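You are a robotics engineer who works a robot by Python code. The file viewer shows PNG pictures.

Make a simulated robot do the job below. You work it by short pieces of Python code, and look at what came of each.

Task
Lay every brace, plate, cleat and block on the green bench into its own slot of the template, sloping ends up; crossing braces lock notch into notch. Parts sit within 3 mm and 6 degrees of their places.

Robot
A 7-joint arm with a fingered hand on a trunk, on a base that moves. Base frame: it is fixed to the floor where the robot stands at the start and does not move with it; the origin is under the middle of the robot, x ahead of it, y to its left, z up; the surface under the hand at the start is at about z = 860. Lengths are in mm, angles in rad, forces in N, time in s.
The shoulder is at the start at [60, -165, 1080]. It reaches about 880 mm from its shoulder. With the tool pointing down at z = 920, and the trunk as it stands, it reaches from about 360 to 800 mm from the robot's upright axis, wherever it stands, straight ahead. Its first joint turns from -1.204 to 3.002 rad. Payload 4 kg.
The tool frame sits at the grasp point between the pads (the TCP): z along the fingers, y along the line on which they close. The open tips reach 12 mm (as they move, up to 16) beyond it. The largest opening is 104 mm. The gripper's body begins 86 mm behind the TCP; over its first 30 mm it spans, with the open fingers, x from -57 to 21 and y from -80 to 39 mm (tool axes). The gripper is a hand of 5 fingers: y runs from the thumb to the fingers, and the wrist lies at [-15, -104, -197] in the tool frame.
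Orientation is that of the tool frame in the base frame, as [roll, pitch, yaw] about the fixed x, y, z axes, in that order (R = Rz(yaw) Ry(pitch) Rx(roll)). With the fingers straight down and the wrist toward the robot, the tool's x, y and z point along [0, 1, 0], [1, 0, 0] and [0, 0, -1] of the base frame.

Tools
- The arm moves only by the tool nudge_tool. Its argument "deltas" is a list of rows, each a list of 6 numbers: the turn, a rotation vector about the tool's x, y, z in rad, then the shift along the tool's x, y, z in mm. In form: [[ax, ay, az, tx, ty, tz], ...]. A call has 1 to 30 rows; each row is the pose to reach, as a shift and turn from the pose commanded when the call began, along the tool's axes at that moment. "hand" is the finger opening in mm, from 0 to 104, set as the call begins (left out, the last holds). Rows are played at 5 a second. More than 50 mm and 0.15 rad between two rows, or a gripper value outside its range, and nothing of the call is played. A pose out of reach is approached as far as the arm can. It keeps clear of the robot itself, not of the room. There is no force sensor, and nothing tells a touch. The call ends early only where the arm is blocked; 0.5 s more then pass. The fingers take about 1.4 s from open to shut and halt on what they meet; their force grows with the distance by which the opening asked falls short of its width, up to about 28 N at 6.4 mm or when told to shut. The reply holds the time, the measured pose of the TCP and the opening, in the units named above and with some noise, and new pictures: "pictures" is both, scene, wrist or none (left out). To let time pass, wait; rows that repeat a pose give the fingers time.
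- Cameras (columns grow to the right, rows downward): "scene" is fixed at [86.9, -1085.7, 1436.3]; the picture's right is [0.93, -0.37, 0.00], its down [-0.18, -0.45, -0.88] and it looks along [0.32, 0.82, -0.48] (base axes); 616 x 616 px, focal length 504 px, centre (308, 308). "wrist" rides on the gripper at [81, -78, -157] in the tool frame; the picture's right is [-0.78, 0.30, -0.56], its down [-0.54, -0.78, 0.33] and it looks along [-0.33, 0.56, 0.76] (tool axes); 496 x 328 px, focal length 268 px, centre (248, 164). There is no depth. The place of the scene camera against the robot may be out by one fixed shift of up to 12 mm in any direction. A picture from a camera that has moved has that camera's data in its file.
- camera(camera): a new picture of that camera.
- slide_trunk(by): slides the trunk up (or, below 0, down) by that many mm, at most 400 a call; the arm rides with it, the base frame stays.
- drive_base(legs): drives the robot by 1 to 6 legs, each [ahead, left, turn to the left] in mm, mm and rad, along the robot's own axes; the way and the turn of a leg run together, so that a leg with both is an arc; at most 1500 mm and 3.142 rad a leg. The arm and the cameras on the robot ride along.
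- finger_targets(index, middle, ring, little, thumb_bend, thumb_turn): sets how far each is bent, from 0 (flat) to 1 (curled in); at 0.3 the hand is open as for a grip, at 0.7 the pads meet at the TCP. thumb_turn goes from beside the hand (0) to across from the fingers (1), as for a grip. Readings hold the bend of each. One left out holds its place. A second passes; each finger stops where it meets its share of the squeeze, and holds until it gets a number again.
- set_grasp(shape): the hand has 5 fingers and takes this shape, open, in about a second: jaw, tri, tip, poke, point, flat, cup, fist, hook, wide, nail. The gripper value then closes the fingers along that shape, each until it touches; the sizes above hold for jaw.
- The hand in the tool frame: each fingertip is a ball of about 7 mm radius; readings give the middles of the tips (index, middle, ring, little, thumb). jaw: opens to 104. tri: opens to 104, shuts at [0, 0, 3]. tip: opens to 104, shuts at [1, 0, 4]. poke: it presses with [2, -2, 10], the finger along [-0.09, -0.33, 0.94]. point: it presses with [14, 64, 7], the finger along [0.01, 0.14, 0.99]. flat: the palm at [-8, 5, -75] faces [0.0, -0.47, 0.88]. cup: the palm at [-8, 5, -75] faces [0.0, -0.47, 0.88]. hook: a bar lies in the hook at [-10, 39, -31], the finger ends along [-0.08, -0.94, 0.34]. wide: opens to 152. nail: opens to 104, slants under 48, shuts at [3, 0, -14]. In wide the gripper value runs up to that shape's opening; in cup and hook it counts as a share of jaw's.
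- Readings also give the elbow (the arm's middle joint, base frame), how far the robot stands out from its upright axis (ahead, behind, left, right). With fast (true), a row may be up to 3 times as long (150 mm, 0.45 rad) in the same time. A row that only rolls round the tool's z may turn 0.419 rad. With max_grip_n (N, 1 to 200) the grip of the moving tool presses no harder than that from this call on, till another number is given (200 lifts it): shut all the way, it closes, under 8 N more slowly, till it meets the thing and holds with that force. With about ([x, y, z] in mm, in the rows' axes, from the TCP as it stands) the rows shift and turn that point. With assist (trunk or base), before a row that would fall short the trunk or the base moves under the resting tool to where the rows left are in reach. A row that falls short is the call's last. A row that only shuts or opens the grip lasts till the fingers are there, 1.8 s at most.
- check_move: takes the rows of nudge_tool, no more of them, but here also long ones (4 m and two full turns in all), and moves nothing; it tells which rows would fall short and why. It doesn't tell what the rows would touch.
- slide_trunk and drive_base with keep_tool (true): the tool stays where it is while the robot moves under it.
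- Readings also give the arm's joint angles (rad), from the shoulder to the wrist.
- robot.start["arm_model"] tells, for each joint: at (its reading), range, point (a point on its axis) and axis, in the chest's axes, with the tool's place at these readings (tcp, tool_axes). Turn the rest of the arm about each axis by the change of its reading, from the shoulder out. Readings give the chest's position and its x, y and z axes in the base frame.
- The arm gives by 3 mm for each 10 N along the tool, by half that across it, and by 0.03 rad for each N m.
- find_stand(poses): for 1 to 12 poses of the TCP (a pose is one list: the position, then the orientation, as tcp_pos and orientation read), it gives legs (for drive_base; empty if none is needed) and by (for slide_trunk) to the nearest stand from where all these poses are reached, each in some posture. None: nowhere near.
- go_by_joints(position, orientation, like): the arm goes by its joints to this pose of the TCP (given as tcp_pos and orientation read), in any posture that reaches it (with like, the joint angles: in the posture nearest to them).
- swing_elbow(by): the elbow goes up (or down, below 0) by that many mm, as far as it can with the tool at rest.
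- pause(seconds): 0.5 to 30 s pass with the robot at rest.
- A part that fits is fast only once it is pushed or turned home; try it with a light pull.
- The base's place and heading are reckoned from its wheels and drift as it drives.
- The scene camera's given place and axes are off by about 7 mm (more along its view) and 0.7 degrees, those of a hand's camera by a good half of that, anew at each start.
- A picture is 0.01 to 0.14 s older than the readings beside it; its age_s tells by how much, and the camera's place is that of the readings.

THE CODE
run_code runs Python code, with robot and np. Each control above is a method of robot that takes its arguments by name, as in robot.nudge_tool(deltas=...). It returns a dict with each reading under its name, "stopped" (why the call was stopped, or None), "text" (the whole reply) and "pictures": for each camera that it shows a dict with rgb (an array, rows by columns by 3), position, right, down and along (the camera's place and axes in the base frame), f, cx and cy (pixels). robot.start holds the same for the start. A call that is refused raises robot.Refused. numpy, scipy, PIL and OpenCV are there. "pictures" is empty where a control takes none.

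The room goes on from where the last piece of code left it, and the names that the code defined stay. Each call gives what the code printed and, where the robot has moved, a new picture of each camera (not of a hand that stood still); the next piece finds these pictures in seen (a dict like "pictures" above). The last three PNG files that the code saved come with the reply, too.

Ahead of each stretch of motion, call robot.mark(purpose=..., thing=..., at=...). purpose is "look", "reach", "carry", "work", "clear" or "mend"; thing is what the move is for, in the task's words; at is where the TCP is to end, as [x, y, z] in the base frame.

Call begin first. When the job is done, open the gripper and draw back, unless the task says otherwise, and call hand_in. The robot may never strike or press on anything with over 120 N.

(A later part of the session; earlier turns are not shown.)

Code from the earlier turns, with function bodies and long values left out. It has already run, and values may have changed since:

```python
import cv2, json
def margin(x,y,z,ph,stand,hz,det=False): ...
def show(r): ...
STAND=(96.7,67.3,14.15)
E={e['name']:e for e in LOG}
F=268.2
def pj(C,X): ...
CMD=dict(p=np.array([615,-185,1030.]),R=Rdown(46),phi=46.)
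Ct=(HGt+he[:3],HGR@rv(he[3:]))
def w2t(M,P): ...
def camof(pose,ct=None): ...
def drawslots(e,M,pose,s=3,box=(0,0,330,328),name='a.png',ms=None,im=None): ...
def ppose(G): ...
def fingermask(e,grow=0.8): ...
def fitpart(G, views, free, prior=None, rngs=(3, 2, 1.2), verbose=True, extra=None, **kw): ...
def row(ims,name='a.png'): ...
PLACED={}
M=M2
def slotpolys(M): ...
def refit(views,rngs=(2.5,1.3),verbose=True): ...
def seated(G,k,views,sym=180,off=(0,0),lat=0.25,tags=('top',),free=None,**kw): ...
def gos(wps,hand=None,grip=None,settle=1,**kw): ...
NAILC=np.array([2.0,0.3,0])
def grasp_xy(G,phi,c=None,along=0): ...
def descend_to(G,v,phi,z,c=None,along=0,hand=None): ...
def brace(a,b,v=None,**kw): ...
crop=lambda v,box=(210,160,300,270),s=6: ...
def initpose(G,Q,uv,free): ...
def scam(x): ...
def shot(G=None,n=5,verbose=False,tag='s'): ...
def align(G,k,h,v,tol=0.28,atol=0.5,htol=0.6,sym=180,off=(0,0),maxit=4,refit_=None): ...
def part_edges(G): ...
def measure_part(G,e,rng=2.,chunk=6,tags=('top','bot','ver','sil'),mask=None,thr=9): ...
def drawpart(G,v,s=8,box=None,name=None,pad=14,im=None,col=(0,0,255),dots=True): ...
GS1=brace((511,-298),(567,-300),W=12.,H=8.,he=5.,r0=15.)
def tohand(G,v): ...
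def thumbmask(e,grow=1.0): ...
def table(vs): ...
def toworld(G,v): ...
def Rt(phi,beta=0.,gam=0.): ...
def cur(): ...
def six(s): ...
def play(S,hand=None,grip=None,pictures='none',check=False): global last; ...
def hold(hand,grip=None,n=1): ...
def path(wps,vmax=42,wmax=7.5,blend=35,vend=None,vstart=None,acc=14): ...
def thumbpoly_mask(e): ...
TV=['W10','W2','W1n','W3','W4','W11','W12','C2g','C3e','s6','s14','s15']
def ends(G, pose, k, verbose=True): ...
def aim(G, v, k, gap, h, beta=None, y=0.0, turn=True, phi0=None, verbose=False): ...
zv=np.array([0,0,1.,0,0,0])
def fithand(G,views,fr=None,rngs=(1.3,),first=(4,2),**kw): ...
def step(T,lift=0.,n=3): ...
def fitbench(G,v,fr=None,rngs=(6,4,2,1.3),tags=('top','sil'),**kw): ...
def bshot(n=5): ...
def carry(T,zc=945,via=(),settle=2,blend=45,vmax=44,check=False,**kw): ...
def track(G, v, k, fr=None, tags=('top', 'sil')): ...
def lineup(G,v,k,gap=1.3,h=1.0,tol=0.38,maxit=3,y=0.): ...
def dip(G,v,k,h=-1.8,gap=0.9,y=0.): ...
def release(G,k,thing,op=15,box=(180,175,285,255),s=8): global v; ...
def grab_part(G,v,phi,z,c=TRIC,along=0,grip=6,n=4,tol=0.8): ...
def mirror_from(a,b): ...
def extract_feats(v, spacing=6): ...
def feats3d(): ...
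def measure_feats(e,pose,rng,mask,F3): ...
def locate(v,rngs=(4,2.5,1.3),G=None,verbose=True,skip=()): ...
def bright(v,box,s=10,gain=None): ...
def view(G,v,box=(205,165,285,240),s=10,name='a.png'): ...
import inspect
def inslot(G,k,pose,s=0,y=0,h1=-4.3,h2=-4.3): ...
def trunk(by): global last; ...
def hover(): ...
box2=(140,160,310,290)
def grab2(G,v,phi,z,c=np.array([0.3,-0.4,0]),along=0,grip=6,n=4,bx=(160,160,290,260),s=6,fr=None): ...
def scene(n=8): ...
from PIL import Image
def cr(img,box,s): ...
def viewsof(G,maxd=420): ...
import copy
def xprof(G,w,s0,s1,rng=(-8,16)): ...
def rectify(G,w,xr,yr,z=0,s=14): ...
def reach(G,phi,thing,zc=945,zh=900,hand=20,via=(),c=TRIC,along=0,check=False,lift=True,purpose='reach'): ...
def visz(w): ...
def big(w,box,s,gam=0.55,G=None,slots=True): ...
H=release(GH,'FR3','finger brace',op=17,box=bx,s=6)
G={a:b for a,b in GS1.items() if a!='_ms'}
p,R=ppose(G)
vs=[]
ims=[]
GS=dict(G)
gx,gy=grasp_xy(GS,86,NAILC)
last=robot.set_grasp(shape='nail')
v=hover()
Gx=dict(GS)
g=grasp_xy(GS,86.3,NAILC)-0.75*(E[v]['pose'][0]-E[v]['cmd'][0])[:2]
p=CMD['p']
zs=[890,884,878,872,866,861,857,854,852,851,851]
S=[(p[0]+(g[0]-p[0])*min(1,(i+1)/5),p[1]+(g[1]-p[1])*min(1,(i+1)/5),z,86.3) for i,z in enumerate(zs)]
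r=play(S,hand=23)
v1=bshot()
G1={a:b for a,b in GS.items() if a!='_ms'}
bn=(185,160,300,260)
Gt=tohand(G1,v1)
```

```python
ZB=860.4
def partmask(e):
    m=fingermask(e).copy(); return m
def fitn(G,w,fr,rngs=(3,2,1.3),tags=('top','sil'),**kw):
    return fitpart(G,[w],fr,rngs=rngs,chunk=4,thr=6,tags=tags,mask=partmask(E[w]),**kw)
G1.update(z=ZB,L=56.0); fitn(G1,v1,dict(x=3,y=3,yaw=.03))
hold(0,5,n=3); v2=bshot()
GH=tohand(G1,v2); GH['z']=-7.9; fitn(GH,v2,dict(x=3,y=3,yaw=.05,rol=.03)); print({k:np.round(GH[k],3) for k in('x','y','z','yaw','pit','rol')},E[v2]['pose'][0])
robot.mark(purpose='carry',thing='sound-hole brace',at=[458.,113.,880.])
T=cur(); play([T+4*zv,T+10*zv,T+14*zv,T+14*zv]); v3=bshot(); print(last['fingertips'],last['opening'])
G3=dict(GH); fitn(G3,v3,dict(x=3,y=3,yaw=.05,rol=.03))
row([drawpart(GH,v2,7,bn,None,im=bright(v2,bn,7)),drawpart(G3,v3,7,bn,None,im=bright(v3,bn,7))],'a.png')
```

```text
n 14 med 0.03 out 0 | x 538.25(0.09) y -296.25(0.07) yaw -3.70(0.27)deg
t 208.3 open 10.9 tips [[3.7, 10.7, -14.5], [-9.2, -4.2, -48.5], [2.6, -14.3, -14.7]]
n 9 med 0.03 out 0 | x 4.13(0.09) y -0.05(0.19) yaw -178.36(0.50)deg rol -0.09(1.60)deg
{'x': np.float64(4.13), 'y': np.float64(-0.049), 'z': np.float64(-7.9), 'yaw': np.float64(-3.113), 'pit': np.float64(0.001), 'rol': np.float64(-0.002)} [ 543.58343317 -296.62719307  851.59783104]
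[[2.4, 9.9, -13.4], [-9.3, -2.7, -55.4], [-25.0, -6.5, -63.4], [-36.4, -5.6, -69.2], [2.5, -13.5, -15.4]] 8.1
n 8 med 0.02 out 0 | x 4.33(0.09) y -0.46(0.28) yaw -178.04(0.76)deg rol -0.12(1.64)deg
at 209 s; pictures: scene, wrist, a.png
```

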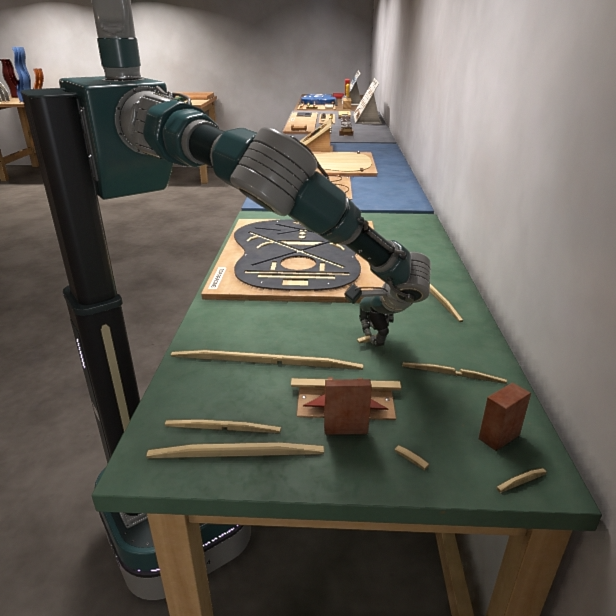

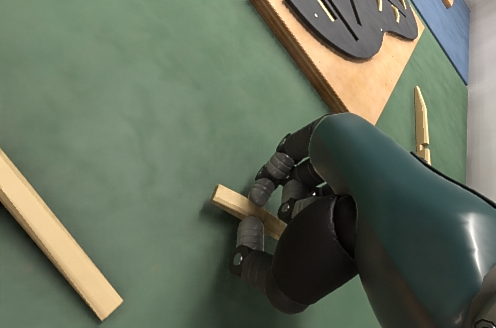

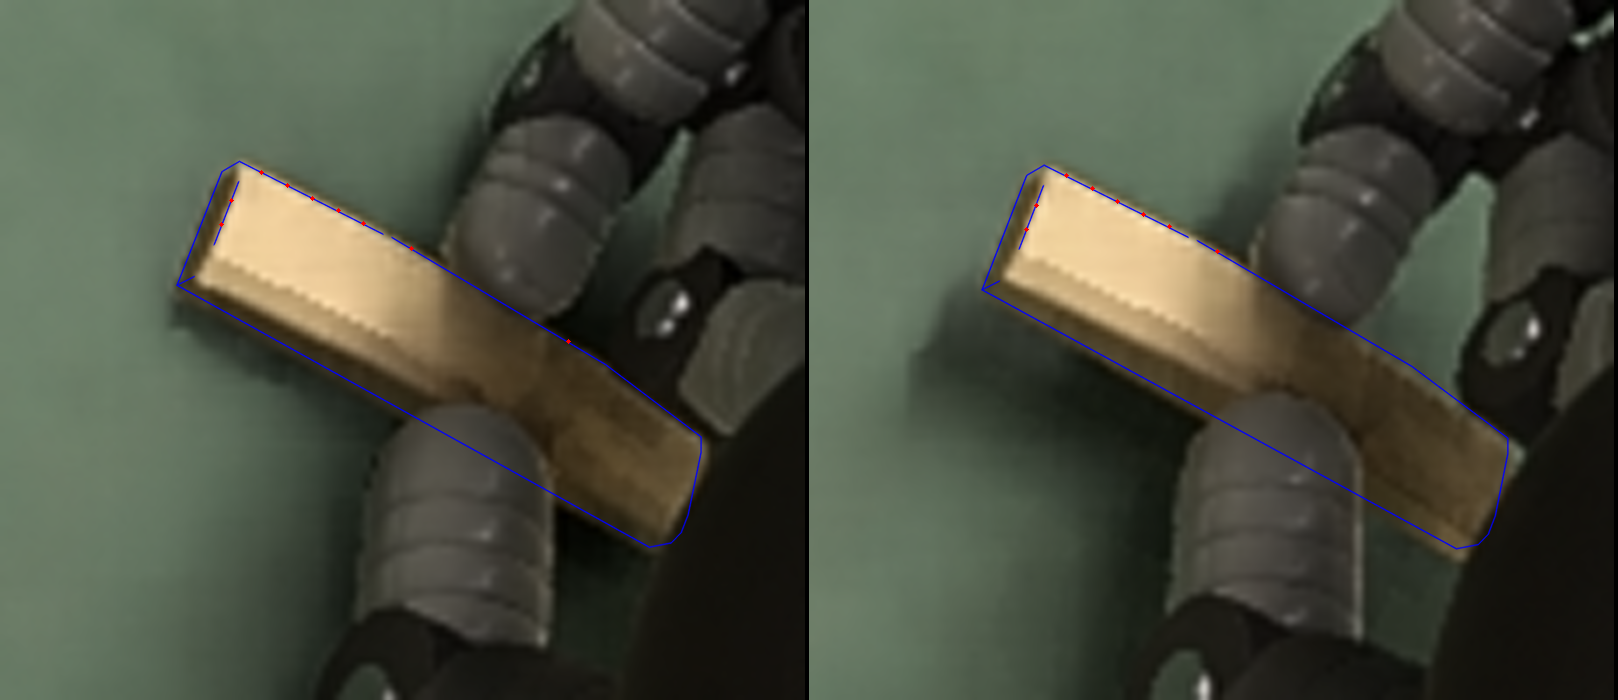

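```python
m=fingermask(E[v3]); 
def nailmask(e):
    m=np.ones((328,496),np.uint8); m[:3]=0; m[-3:]=0; m[:,:3]=0; m[:,-3:]=0
    cv2.fillPoly(m,[np.array([[330,110],[496,190],[496,328],[268,328],[270,258],[277,240],[285,226],[300,210],[290,215],[283,222],[275,212],[281,196],[275,185],[275,130]],np.int32)],0)
    for i,d in ((4,np.array([0.0,-0.85,-0.5])),(0,np.array([0.05,0.85,-0.5]))):
        t=np.array(e['r']['fingertips'][i])
        for k in np.arange(0,30,2.):
            c=t+k*d; dep=(c-Ct[0])@Ct[1][:,2]; uv=pj(Ct,c)
            cv2.circle(m,tuple(np.round((uv-0.5)*16).astype(int)),int(16*(7.8*F/dep+0.5)),0,-1,8,4)
    return m
partmask=nailmask
m=nailmask(E[v3]); im=bright(v3,bn,7); mm=cv2.resize(m[bn[1]:bn[3],bn[0]:bn[2]],None,fx=7,fy=7,interpolation=0); im2=(im*(0.5+0.5*mm[...,None])).astype(np.uint8)
G4=dict(G3); fitpart(G4,[v3],dict(x=3,y=3,z=2,yaw=.05,pit=.03,rol=.08),rngs=(2.5,1.5),chunk=3,thr=4,tags=('top','sil','bot'),mask=m)
row([im2,drawpart(G4,v3,7,bn,None,im=im.copy())],'a.png')
```

```text
n 38 med 0.04 out 0 | x 5.89(0.29) y -3.17(0.41) z -12.38(0.78) yaw -178.70(0.48)deg pit -0.19(0.90)deg rol -0.90(1.75)deg
at 209 s; pictures: a.png
```

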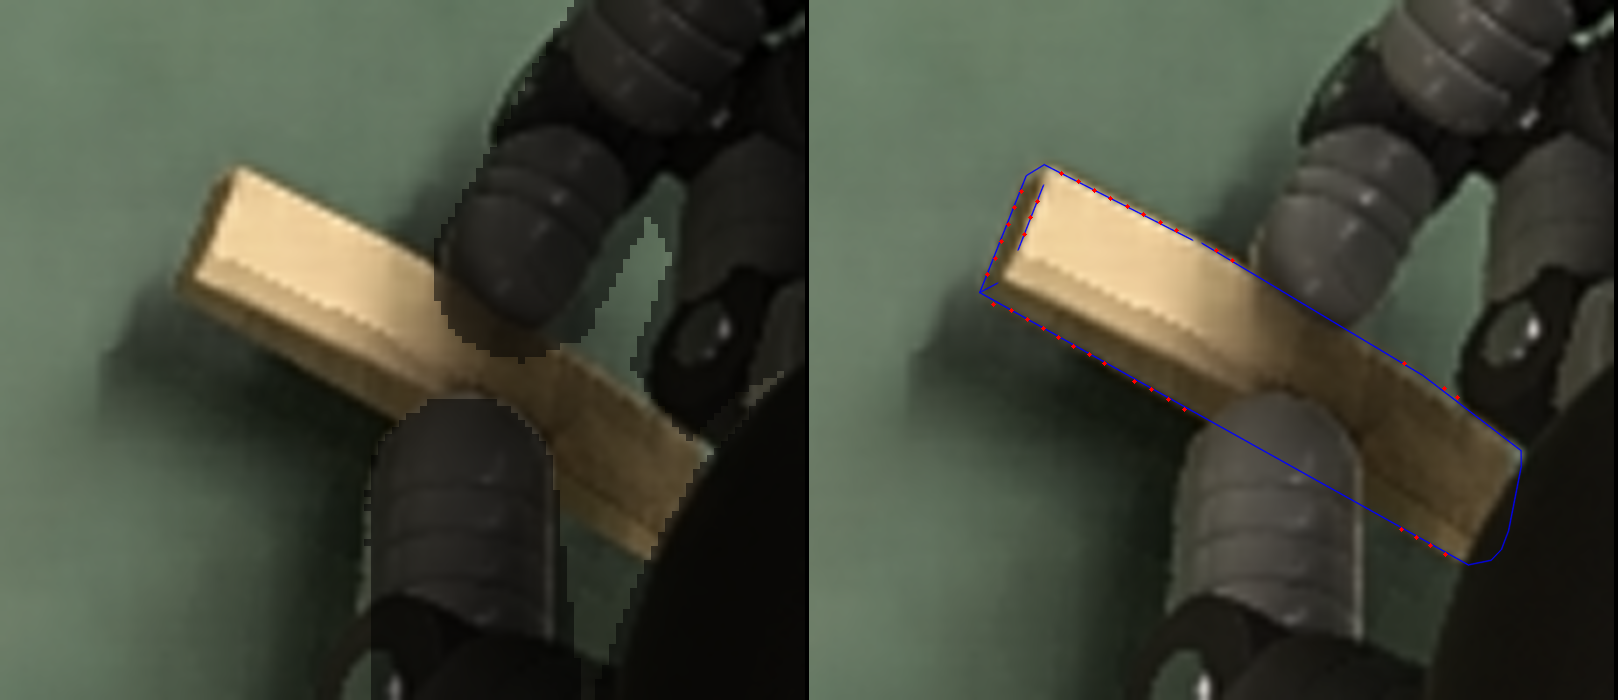

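```python
GH=dict(G3); fitpart(GH,[v3],dict(x=3,y=3,yaw=.05,rol=.03,W=.15,H=.6,he=.6),rngs=(2.5,1.5),chunk=3,thr=4,tags=('top','sil','bot'),mask=m)
T=aim(GH,None,'SHR',1.8,3.5,7.,phi0=156); print(T)
carry(T,zc=905,check=True)
robot.mark(purpose='carry',thing='sound-hole brace',at=list(map(float,T[:3])))
carry(T,zc=905,vmax=40); v=shot(GH,verbose=True)
def trackn(G,w,k,fr=None,tags=('top','sil','bot'),rngs=(2.5,1.3),verbose=False):
    fitpart(G,[w],fr or dict(x=1,y=1,yaw=.03),rngs=rngs,chunk=3,thr=5,tags=tags,mask=nailmask(E[w]),verbose=verbose); return ends(G,E[w]['pose'],k)
o=trackn(GH,v,'SHR',tags=('top','sil'),verbose=True); view(GH,v,bn,7); print(last['fingertips'])
```

```text
n 38 med 0.03 out 0 | x 4.42(0.08) y -1.00(0.10) yaw -178.77(0.23)deg rol 0.13(1.45)deg W 12.20(0.11) H 8.73(0.30) he 5.21(0.26)
[580.05348643  66.56679509 885.39210703 154.72476255   7.           0.        ]
every row is in reach
fingertips at the last pose, as now bent (base frame): [[568.0, 67.0, 900.0], [582.0, 67.0, 943.0], [592.0, 80.0, 952.0], [596.0, 89.0, 959.0], [589.0, 58.0, 901.0]]
t 212.7 tcp [578.9  67.8 886.6] phi 154.61 z-ax [ 0.053  0.112 -0.992] open 8.0 stopped None
  q [1.318, 0.74, -1.799, 1.443, 2.124, -1.22, -2.007] elbow [492.8, -220.3, 1218.7] chest [98.1, 70.5, 1288.8]
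s77 n 206 0 med 0.11 out 7 vs readings [ 0.6 -0.4 -0.1] [-1.8 -0.9 -1.1] sd [0.03 0.03 0.07] | vs cmd [-0.9   1.75  1.02]
n 11 med 0.07 out 0 | x 4.33(0.08) y -1.13(0.20) yaw -177.81(0.59)deg
SHR lead gap 3.11 y 1.06 h 4.49 | tail gap -2.20 y 1.79 h 11.34 | turn 0.75 roll 0.1
[[3.9, 10.4, -14.4], [-8.1, -3.3, -56.8], [-24.3, -4.9, -63.5], [-37.1, -5.5, -68.3], [2.5, -13.5, -15.4]]
at 213 s; pictures: scene, wrist, a.png
```

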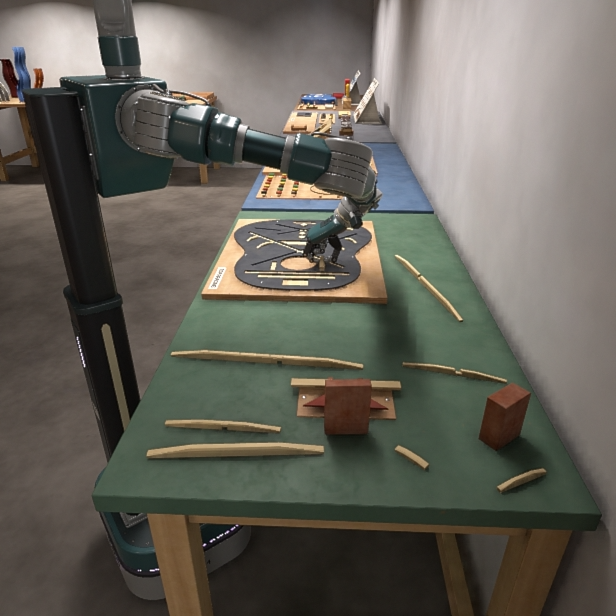

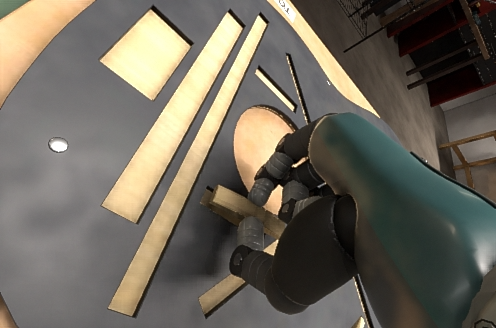

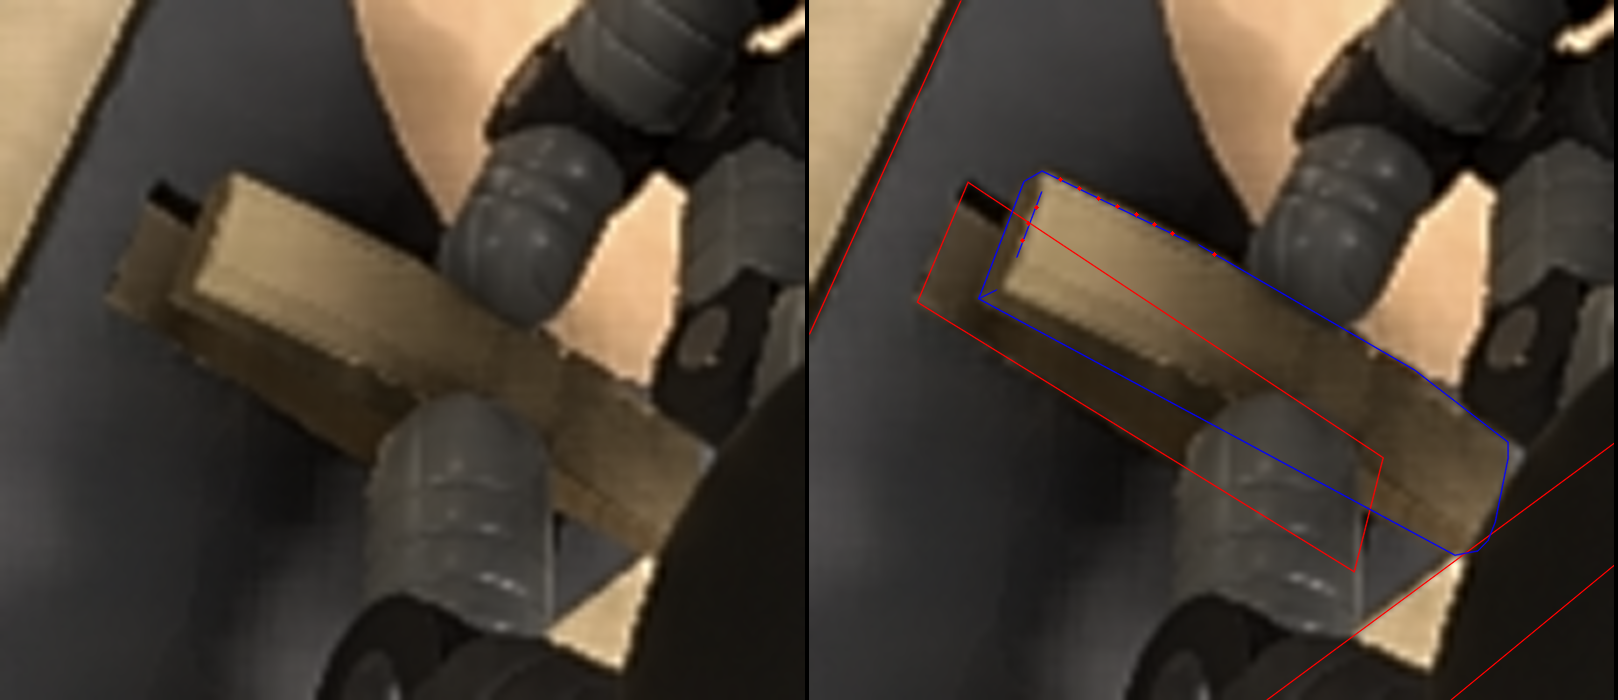

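```python
M0=copy.deepcopy(M)
print(E['s77'].keys(), TV)
TV.append('s77'); refit(TV,(2.5,1.3),True)
for k in slotpolys(M):
    P=slotpolys(M)[k]; P0=slotpolys(M0)[k]; print(k,np.round(np.linalg.norm(P[1]-P[0]),2),np.round(np.linalg.norm(P[2]-P[1]),2),'moved',np.round(np.abs(P-P0).max(),2),end=' | ')
print(M['zt'])
drawslots(E[v],M,E[v]['pose'],4,(60,0,400,328),name='a.png'); o=ends(GH,E[v]['pose'],'SHR')
```

```text
dict_keys(['name', 'pic', 'p', 'R', 'r', 'ct', 'cR', 'cmd', 'skip', 'mask', 'g', 'ms', 'pose', 'fm']) ['W10', 'W2', 'W1n', 'W3', 'W4', 'W11', 'W12', 'C2g', 'C3e', 's6', 's14', 's15', 's24', 's36', 's40', 's63']
W10 224 med 0.05 [-0.1  0.3  0.6] [-0.7  0.7  0.2] | W2 93 med 0.06 [0.3 0.3 0.2] [-0.  -0.   0.3] | W1n 48 med 0.03 [-0.4 -0.3 -0.1] [-0.4  0.4  0.6] | W3 12 med 0.08 [ 0.3  0.1 -0.2] [-0.3  0.2 -0.3] | W11 208 med 0.05 [0.4 0.2 0.5] [-0.  -1.3  1. ] | W12 210 med 0.04 [ 0.  -0.8  0.1] [ 0.5 -0.5 -0.4] | C2g 150 med 0.06 [-0.4  0.7  0.5] [-0.9  0.2 -0.3] | C3e 45 med 0.07 [-0.7  0.  -0.5] [ 0.1  0.1 -1.2] | s6 234 med 0.05 [ 0.6 -0.6 -0.2] [-0.3 -1.1  0.6] | s14 242 med 0.05 [-0.1  0.5 -0.4] [ 0.8 -0.3 -0.1] | s15 242 med 0.05 [-0.4  0.8 -0.1] [0.6 0.3 0.1] | s24 147 med 0.05 [ 0.9 -0.4 -0.2] [ 0.  -0.  -1.6] | s36 197 med 0.08 [-0.3 -0.4 -0.1] [0.2 0.2 0.3] | s40 125 med 0.08 [-0.5 -0.8  0.2] [-0.4  0.2  0.6] | s63 188 med 0.05 [0.7 0.2 0.1] [ 0.3 -1.   0.2] | s77 205 med 0.05 [ 0.2 -0.3  0.1] [-0.7 -0.  -0.4] | 
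Ct [  82.55  -75.03 -153.71] [0.001  0.0098 0.0029] {'zt': 885.99, 't': 4.46, 'b0': -0.08, 'b1': -0.26, 'b2': -0.34, 'b3': -0.1, 'BPu': -0.93, 'BPu0': 37.24, 'BPu1': 74.95, 'BPv0': 48.86, 'BPv1': 81.55}
  X1 u   21.86 v   19.92 a   41.02 L 390.78 W  9.19 [214   9 193   1]
  X2 u  -23.58 v   19.83 a  139.00 L 390.54 W 11.72 [88  1 57  4]
  T1 u    5.62 v  177.82 a   28.01 L 195.67 W  7.81 [149  13 227   4]
  T2 u   -7.64 v  177.92 a  151.99 L 196.18 W 10.26 [276   5 150   4]
 FR1 u  148.34 v   84.83 a  -48.86 L  46.75 W  7.69 [15  2 28  4]
 FL1 u -150.15 v   84.82 a  228.97 L  46.56 W  7.67 [4 1 4 1]
 FR2 u  106.04 v   37.35 a  -49.02 L  62.85 W  7.66 [11  2 17  2]
 FL2 u -107.70 v   37.43 a  229.09 L  62.46 W  7.51 [6 1 6 2]
 FR3 u  114.08 v  175.31 a   11.81 L  88.33 W  8.76 [64 10 96  7]
 FL3 u -116.06 v  175.39 a  168.18 L  88.58 W  8.70 [58  0 35  1]
 SHR u   65.10 v -105.85 a   89.99 L  56.50 W 12.65 [13  4 10  3]
 SHL u  -67.07 v -106.06 a   90.26 L  56.82 W 12.56 [6 1 9 0]
  TR u   -1.00 v -148.93 a   -0.00 L 276.69 W 13.70 [ 74   3 105   2]
 POP u   -1.05 v -171.95 a    0.02 L 200.73 W 19.71 [53  7 60  4]
  NB u   -1.06 v -205.22 a   -0.05 L  64.80 W 31.38 [ 0 10 11  8]
  TB u   -0.99 v  246.46 a   -0.01 L  72.88 W 18.83 [45 12 78 12]
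  CA u   -0.89 v  102.21 a   45.00 L  16.93 W 16.73 [1 0 2 1]
  CB u   -0.95 v  134.31 a   44.81 L  16.77 W 16.61 [7 8 6 5]
  CC u   -0.96 v  214.36 a   44.79 L  16.72 W 16.74 [ 3 12  4  6]
X1 390.78 9.19 moved 0.53 | X2 390.54 11.72 moved 0.26 | T1 195.67 7.81 moved 0.27 | T2 196.18 10.26 moved 0.28 | FR1 46.75 7.69 moved 0.26 | FL1 46.56 7.67 moved 0.2 | FR2 62.85 7.66 moved 0.26 | FL2 62.46 7.51 moved 0.2 | FR3 88.33 8.76 moved 0.28 | FL3 88.58 8.7 moved 0.26 | SHR 56.5 12.65 moved 0.24 | SHL 56.82 12.56 moved 1.21 | TR 276.69 13.7 moved 0.66 | POP 200.73 19.71 moved 0.64 | NB 64.8 31.38 moved 0.78 | TB 72.88 18.83 moved 0.34 | CA 16.93 16.73 moved 0.27 | CB 16.77 16.61 moved 0.28 | CC 16.72 16.74 moved 0.31 | BP 74.49 49.9 moved 0.27 | 885.9948678445729
SHR lead gap 3.18 y 1.26 h 4.53 | tail gap -2.24 y 2.02 h 11.41 | turn 0.79 roll 0.0
at 213 s; pictures: a.png
```

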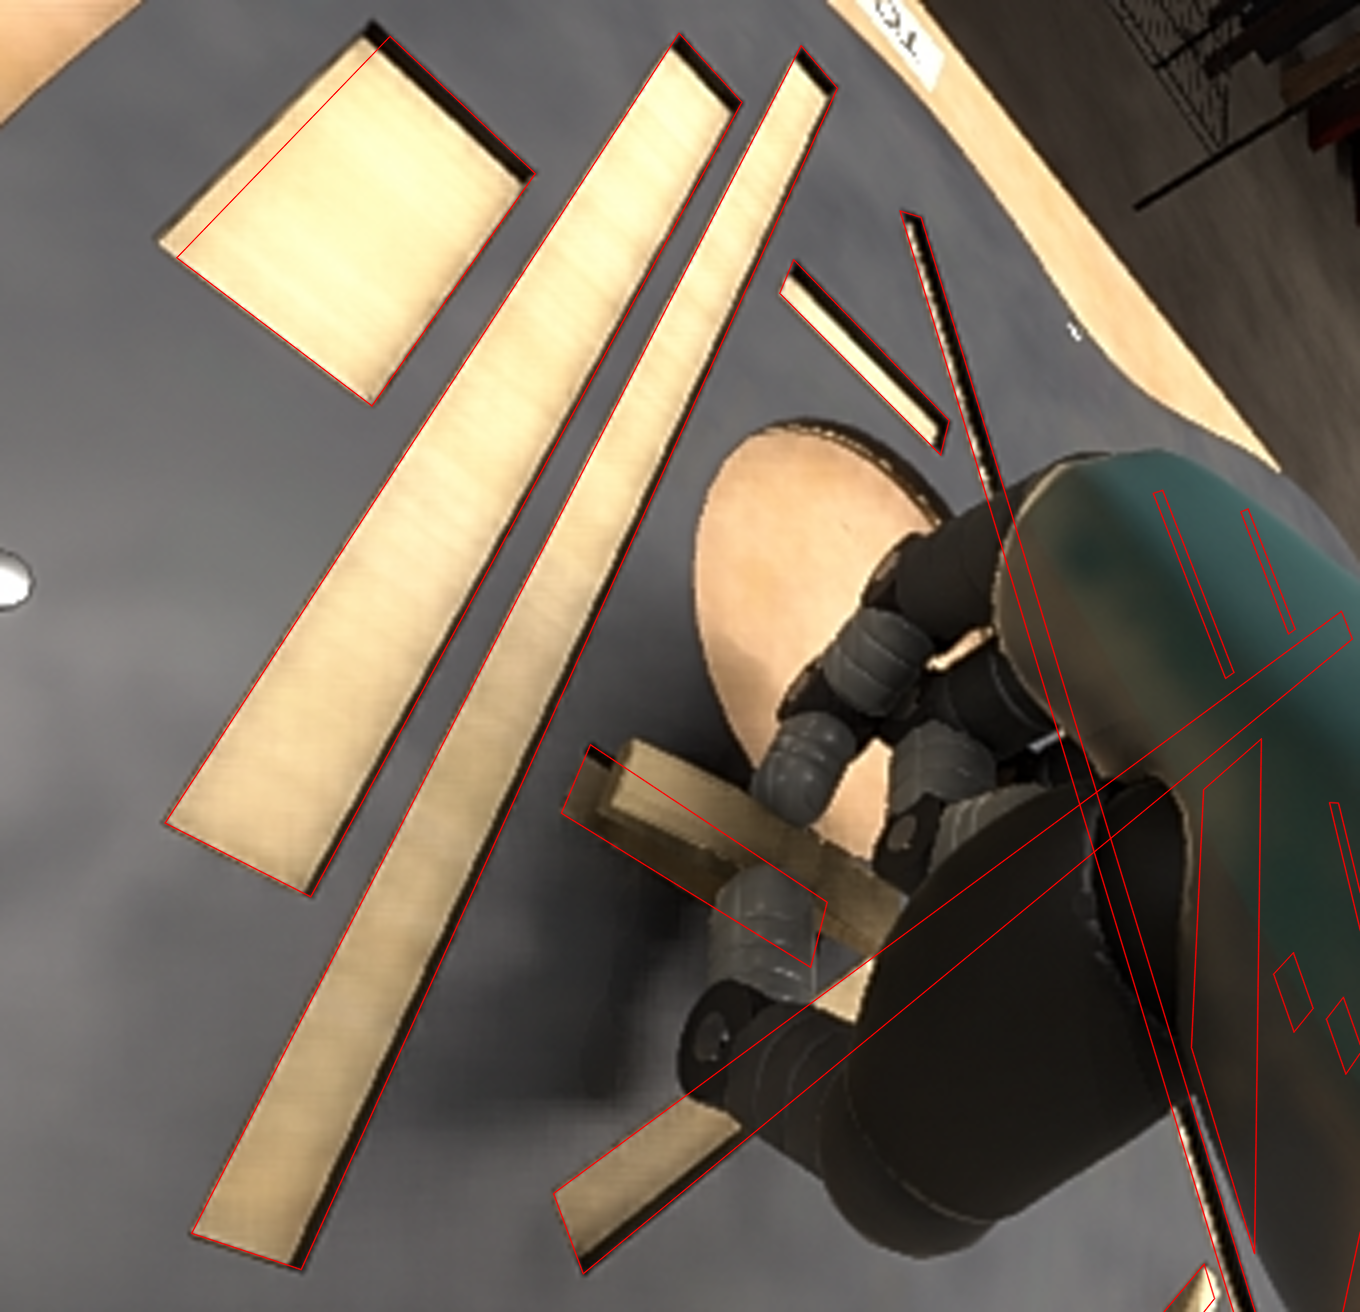

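```python
print({k:(type(x).__name__) for k,x in M.items()}); print(M.get('NB'), M.get('slots',{}).get('NB') if 'slots' in M else '')
C=camof(E[v]['pose'])
def bp(C,uv,z):
    d=C[1]@np.array([(uv[0]-248)/F,(uv[1]-164)/F,1]); return C[0]+d*(z-C[0][2])/d[2]
for uv in ((60+158/4,240/4),(60+372/4,20/4),(60+535/4,175/4),(60+372/4,405/4)): print(np.round(w2t(M,bp(C,uv,M['zt'])),1))
```

```text
{'ox': 'float64', 'oy': 'float64', 'th': 'float64', 'zt': 'float64', 't': 'float64', 'b0': 'float64', 'b1': 'float64', 'b2': 'float64', 'b3': 'float64', 'BPu0': 'float64', 'BPu1': 'float64', 'BPv0': 'float64', 'BPv1': 'float64', 'X1u': 'float64', 'X1v': 'float64', 'X1a': 'float64', 'X1L': 'float64', 'X1W': 'float64', 'X2u': 'float64', 'X2v': 'float64', 'X2a': 'float64', 'X2L': 'float64', 'X2W': 'float64', 'T1u': 'float64', 'T1v': 'float64', 'T1a': 'float64', 'T1L': 'float64', 'T1W': 'float64', 'T2u': 'float64', 'T2v': 'float64', 'T2a': 'float64', 'T2L': 'float64', 'T2W': 'float64', 'FR1u': 'float64', 'FR1v': 'float64', 'FR1a': 'float64', 'FR1L': 'float64', 'FR1W': 'float64', 'FL1u': 'float64', 'FL1v': 'float64', 'FL1a': 'float64', 'FL1L': 'float64', 'FL1W': 'float64', 'FR2u': 'float64', 'FR2v': 'float64', 'FR2a': 'float64', 'FR2L': 'float64', 'FR2W': 'float64', 'FL2u': 'float64', 'FL2v': 'float64', 'FL2a': 'float64', 'FL2L': 'float64', 'FL2W': 'float64', 'FR3u': 'float64', 'FR3v': 'float64', 'FR3a': 'float64', 'FR3L': 'float64', 'FR3W': 'float64', 'FL3u': 'float64', 'FL3v': 'float64', 'FL3a': 'float64', 'FL3L': 'float64', 'FL3W': 'float64', 'SHRu': 'float64', 'SHRv': 'float64', 'SHRa': 'float64', 'SHRL': 'float64', 'SHRW': 'float64', 'SHLu': 'float64', 'SHLv': 'float64', 'SHLa': 'float64', 'SHLL': 'float64', 'SHLW': 'float64', 'TRu': 'float64', 'TRv': 'float64', 'TRa': 'float64', 'TRL':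 'float64', 'TRW': 'float64', 'POPu': 'float64', 'POPv': 'float64', 'POPa': 'float64', 'POPL': 'float64', 'POPW': 'float64', 'NBu': 'float64', 'NBv': 'float64', 'NBa': 'float64', 'NBL': 'float64', 'NBW': 'float64', 'TBu': 'float64', 'TBv': 'float64', 'TBa': 'float64', 'TBL': 'float64', 'TBW': 'float64', 'CAu': 'float64', 'CAv': 'float64', 'CAa': 'float64', 'CAL': 'float64', 'CAW': 'float64', 'CBu': 'float64', 'CBv': 'float64', 'CBa': 'float64', 'CBL': 'float64', 'CBW': 'float64', 'CCu': 'float64', 'CCv': 'float64', 'CCa': 'float64', 'CCL': 'float64', 'CCW': 'float64', 'BPu': 'float64', 'BPa': 'float'}
None 
[  30.8 -224. ]
[ -33.3 -224.4]
[ -33.1 -189.4]
[  31.2 -189.6]
at 213 s; pictures: none, as the robot has not moved
```

```python
M['NBv']=-206.9; M['NBW']=34.8; refit(TV,(1.5,),False); print({k:round(float(M['NB'+k]),2) for k in 'uvaLW'})
def track(G,v,k,fr=None,tags=('top','sil')):
    if last['shape']=='nail': return trackn(G,v,k,fr=fr or dict(x=.6,y=.6,yaw=.015),tags=tags,rngs=(2,1.3))
    fithand(G,[v],fr or dict(x=.6,y=.6,yaw=.02),first=None,rngs=(2,1.3),tags=tags,verbose=False); return ends(G,E[v]['pose'],k)
o=trackn(GH,v,'SHR',tags=('top','sil','bot'),verbose=True)
v,ok=lineup(GH,v,'SHR',gap=1.6,h=0.8,tol=0.3); print(ok); print({k:np.round(GH[k],3) for k in('x','y','z','yaw','pit','rol')})
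b4=(195,175,295,250); a,b=big(v,b4,9,G=GH); Image.fromarray(np.hstack([a,b])).save('a.png')
```

```text
{'u': -1.07, 'v': -206.93, 'a': -0.0, 'L': 64.79, 'W': 34.78}
n 24 med 0.05 out 0 | x 4.40(0.07) y -1.21(0.11) yaw -177.76(0.30)deg
SHR lead gap 3.11 y 1.16 h 4.52 | tail gap -2.17 y 1.97 h 11.40 | turn 0.83 roll 0.0
t 213.6 tcp [578.4  65.2 883.5] phi 154.10 z-ax [ 0.053  0.113 -0.992] open 8.0 stopped None
  q [1.307, 0.744, -1.798, 1.438, 2.124, -1.215, -2.012] elbow [490.9, -218.6, 1216.8] chest [98.1, 70.5, 1288.8]
SHR lead gap 1.01 y -0.02 h 0.50 | tail gap -0.07 y 0.05 h 7.42 | turn 0.07 roll -0.0
True
{'x': np.float64(4.365), 'y': np.float64(-1.289), 'z': np.float64(-7.9), 'yaw': np.float64(-3.107), 'pit': np.float64(0.001), 'rol': np.float64(0.002)}
at 214 s; pictures: scene, wrist, a.png
```

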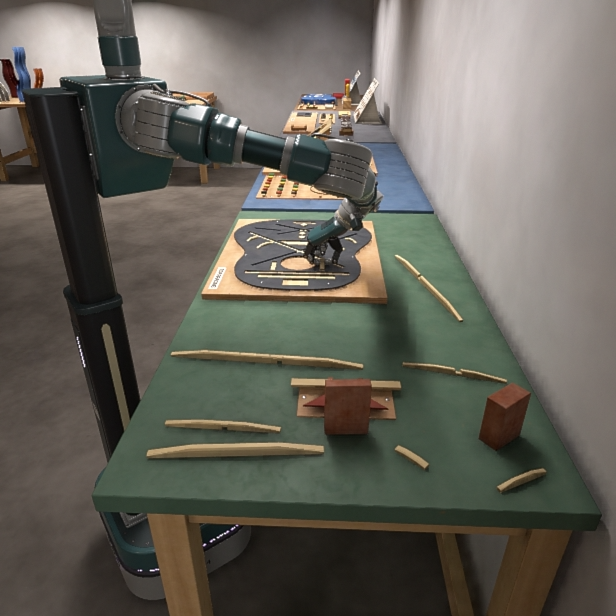

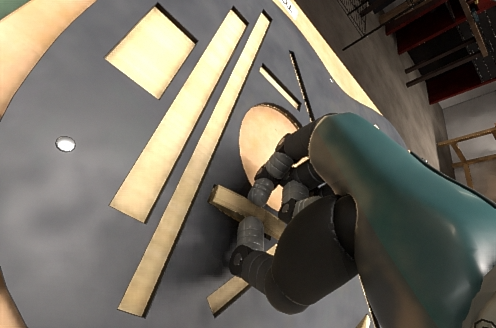

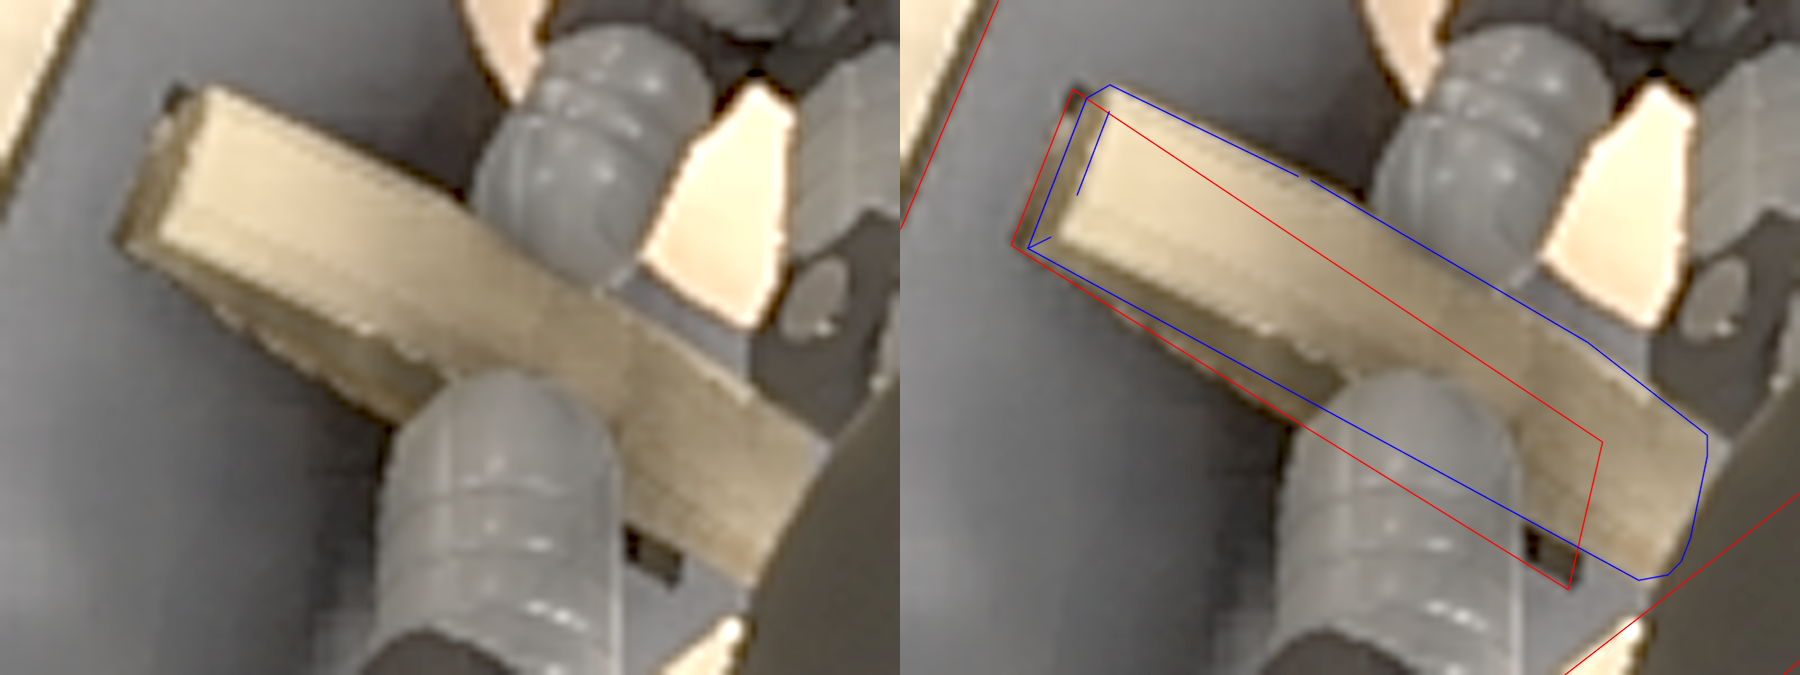

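```python
v,o=dip(GH,v,'SHR',h=-2.3,gap=0.7); print({k:np.round(GH[k],3) for k in('x','y','z','yaw','pit','rol')})
a,b=big(v,b4,9,G=GH); Image.fromarray(np.hstack([a,b])).save('a.png')
```

```text
s78 t 213.6 off[-1.72  1.40  1.00  3.02  0.70  2.63] [1.307, 0.744, -1.798, 1.438, 2.124, -1.215, -2.012]
  s79 t 215.2 off[-1.75  1.49  0.94  3.09  0.70  2.54] dcmd[-0.14 -0.28 -2.80  0.00] dact[-0.18 -0.19 -2.86 -0.09] [1.3, 0.74, -1.796, 1.431, 2.122, -1.213, -2.018]
SHR lead gap 1.01 y 0.96 h -2.34 | tail gap -0.04 y -0.52 h 4.58 | turn -1.52 roll -0.0
open 8.2
{'x': np.float64(4.14), 'y': np.float64(-1.163), 'z': np.float64(-7.9), 'yaw': np.float64(-3.134), 'pit': np.float64(0.001), 'rol': np.float64(0.002)}
at 215 s; pictures: scene, wrist, a.png
```

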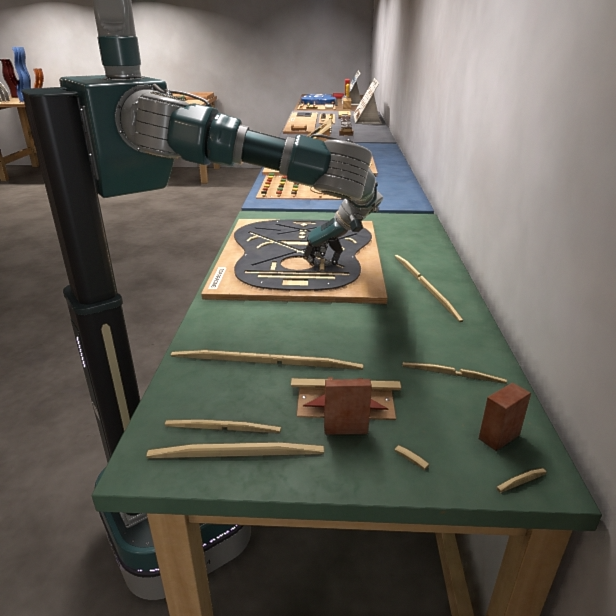

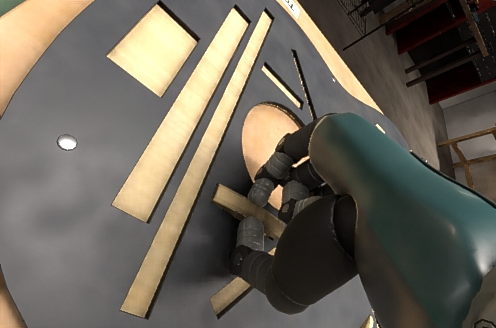

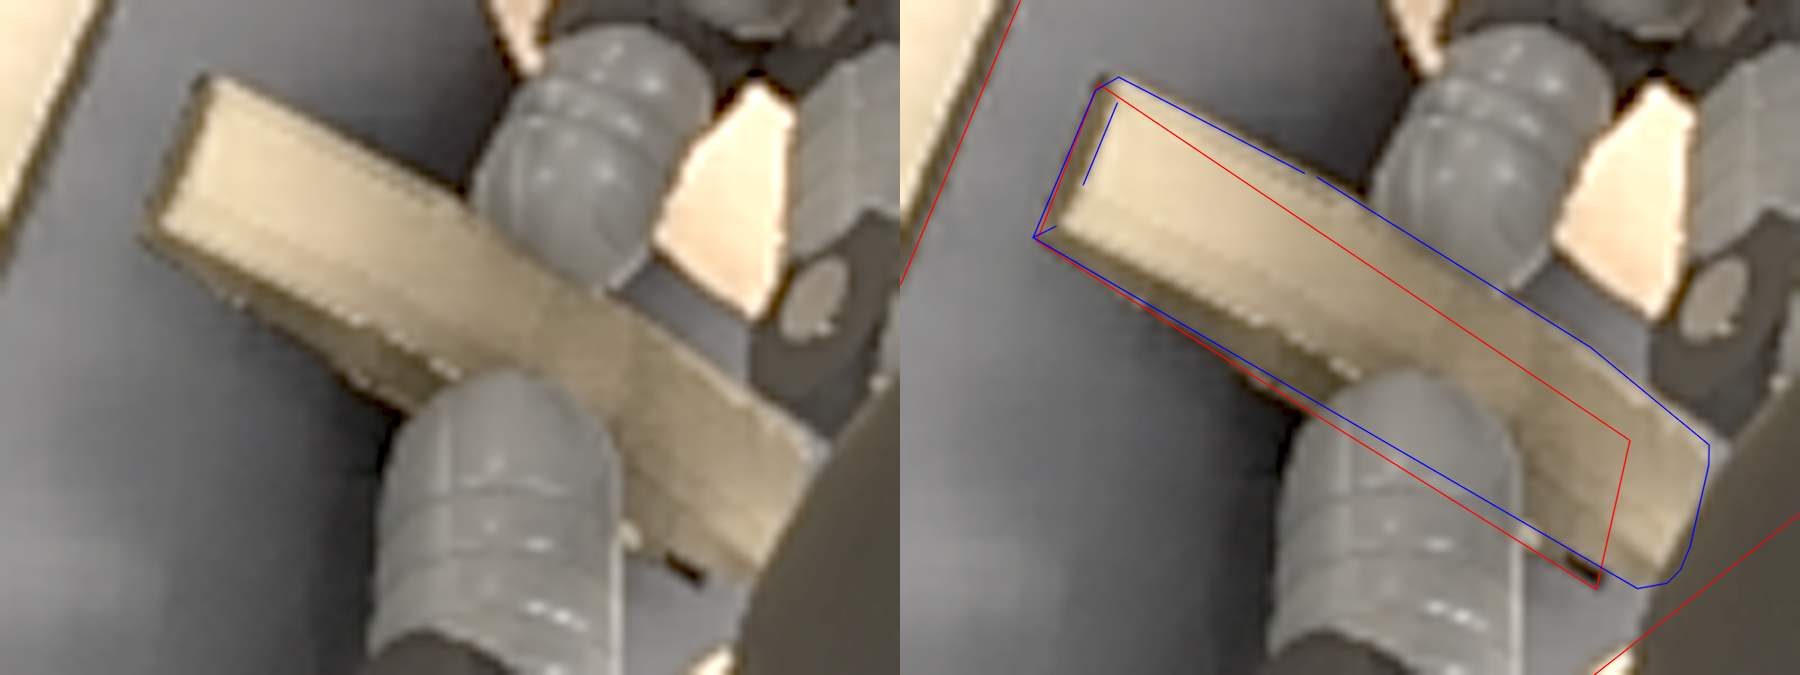

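```python
b3=(203,177,247,220); b5=(255,212,299,255)
rows_=[]
for w in ('s78',v):
    a,b=big(w,b3,12); c_,d=big(w,b5,12); rows_.append(np.hstack([a,b,c_]))
Image.fromarray(np.vstack(rows_)).save('a.png')
print(last['fingertips'], E['s78']['r']['fingertips'])
```

```text
[[3.9, 10.4, -14.4], [-8.1, -3.3, -56.8], [-24.3, -4.9, -63.5], [-37.1, -5.5, -68.3], [2.5, -13.5, -15.4]] [[3.9, 10.4, -14.4], [-8.1, -3.3, -56.8], [-24.3, -4.9, -63.5], [-37.1, -5.5, -68.3], [2.5, -13.5, -15.4]]
at 215 s; pictures: a.png
```

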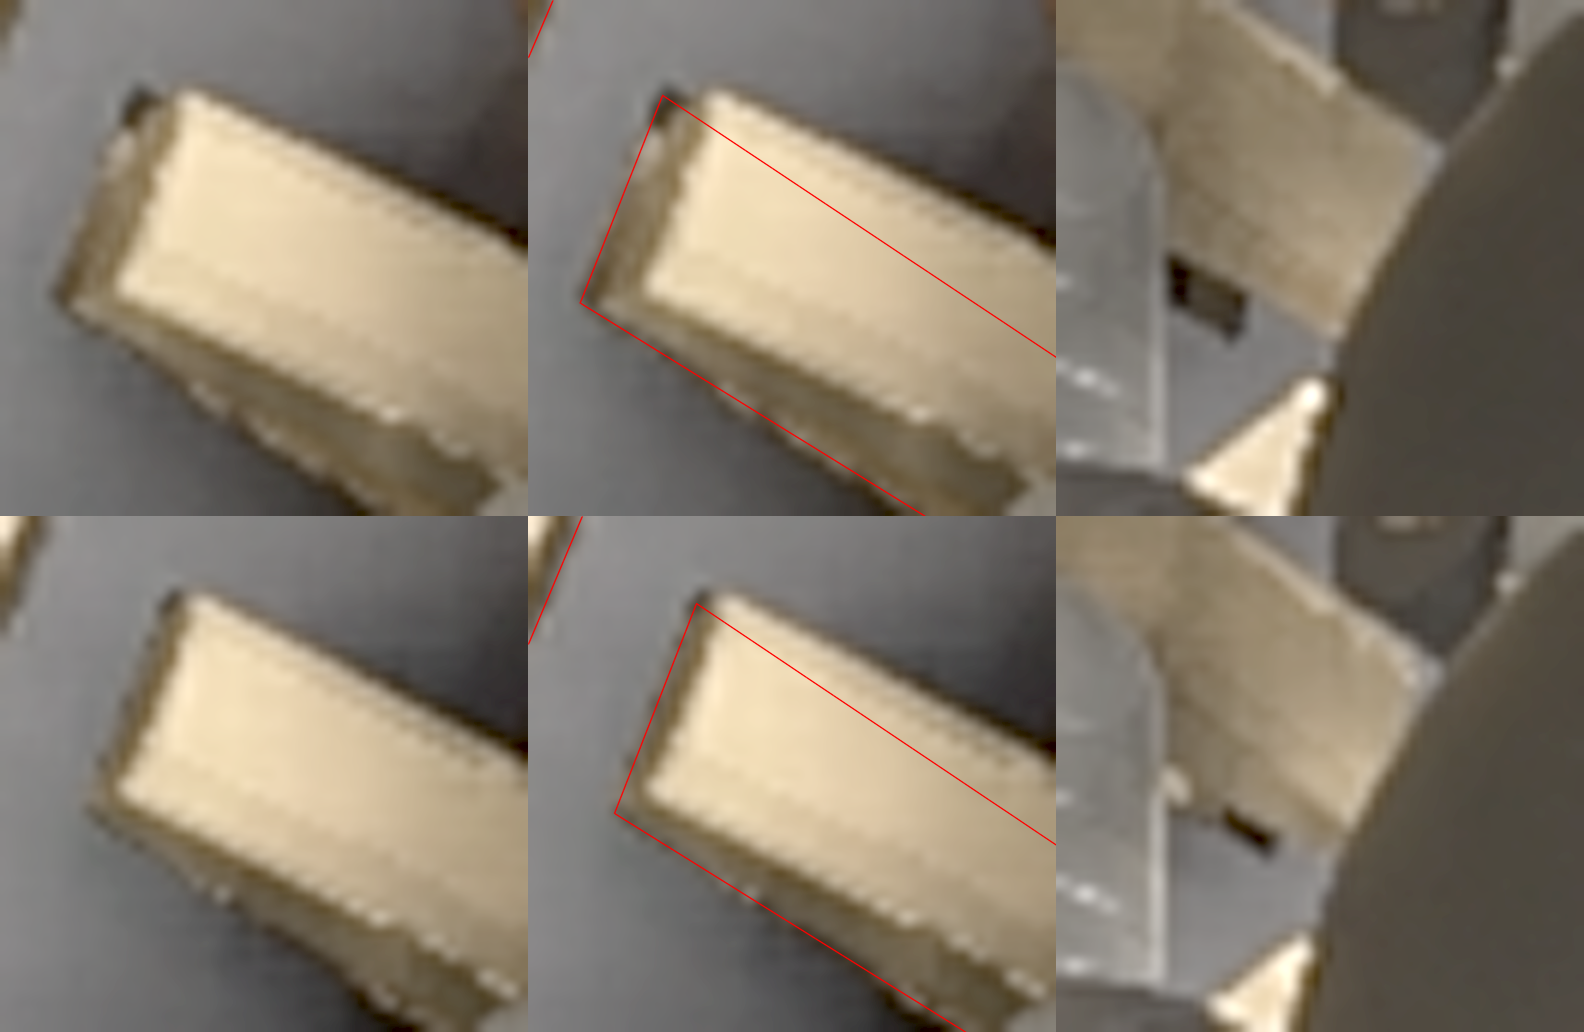

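```python
GH.update(x=4.365,y=-1.289,yaw=-3.107); fitpart(GH,[v],dict(x=.15,y=.1,yaw=.003,pit=.1,z=.2),rngs=(2,1.3),chunk=3,thr=5,tags=('top','sil'),mask=nailmask(E[v])); o=ends(GH,E[v]['pose'],'SHR')
T=cur(); T[:3]+=o['b']*0.6-o['a']*0.15; B_=T-0.5*zv; C_=T-1.0*zv; play([T,T,B_,C_,C_]); v0=v; v=shot(GH); table([v0,v])
G5=dict(GH); o=track(G5,v,'SHR'); print({k:np.round(G5[k],3) for k in('x','y','z','yaw','pit','rol')})
a,b=big(v,b3,12); c_,d=big(v,b5,12); Image.fromarray(np.hstack([a,b,c_])).save('a.png')
```

```text
n 18 med 0.09 out 0 | x 4.66(0.10) y -1.17(0.08) yaw -178.21(0.16)deg pit 2.06(0.35)deg z -7.97(0.14)
SHR lead gap 0.36 y 0.30 h -1.36 | tail gap 0.37 y 0.16 h 3.60 | turn -0.14 roll -0.0
  s79 t 215.2 off[-1.75  1.49  0.94  3.09  0.70  2.54] [1.3, 0.74, -1.796, 1.431, 2.122, -1.213, -2.018]
  s80 t 216.3 off[-1.30  1.25  1.82  3.61  0.82  2.42] dcmd[-0.49  0.38 -1.00  0.00] dact[-0.04  0.15 -0.12 -0.12] [1.3, 0.742, -1.794, 1.431, 2.122, -1.213, -2.019]
SHR lead gap -0.01 y 0.16 h -1.55 | tail gap 0.74 y -0.12 h 3.44 | turn -0.29 roll -0.0
{'x': np.float64(5.149), 'y': np.float64(-1.49), 'z': np.float64(-7.966), 'yaw': np.float64(-3.113), 'pit': np.float64(0.036), 'rol': np.float64(0.002)}
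at 216 s; pictures: scene, wrist, a.png
```

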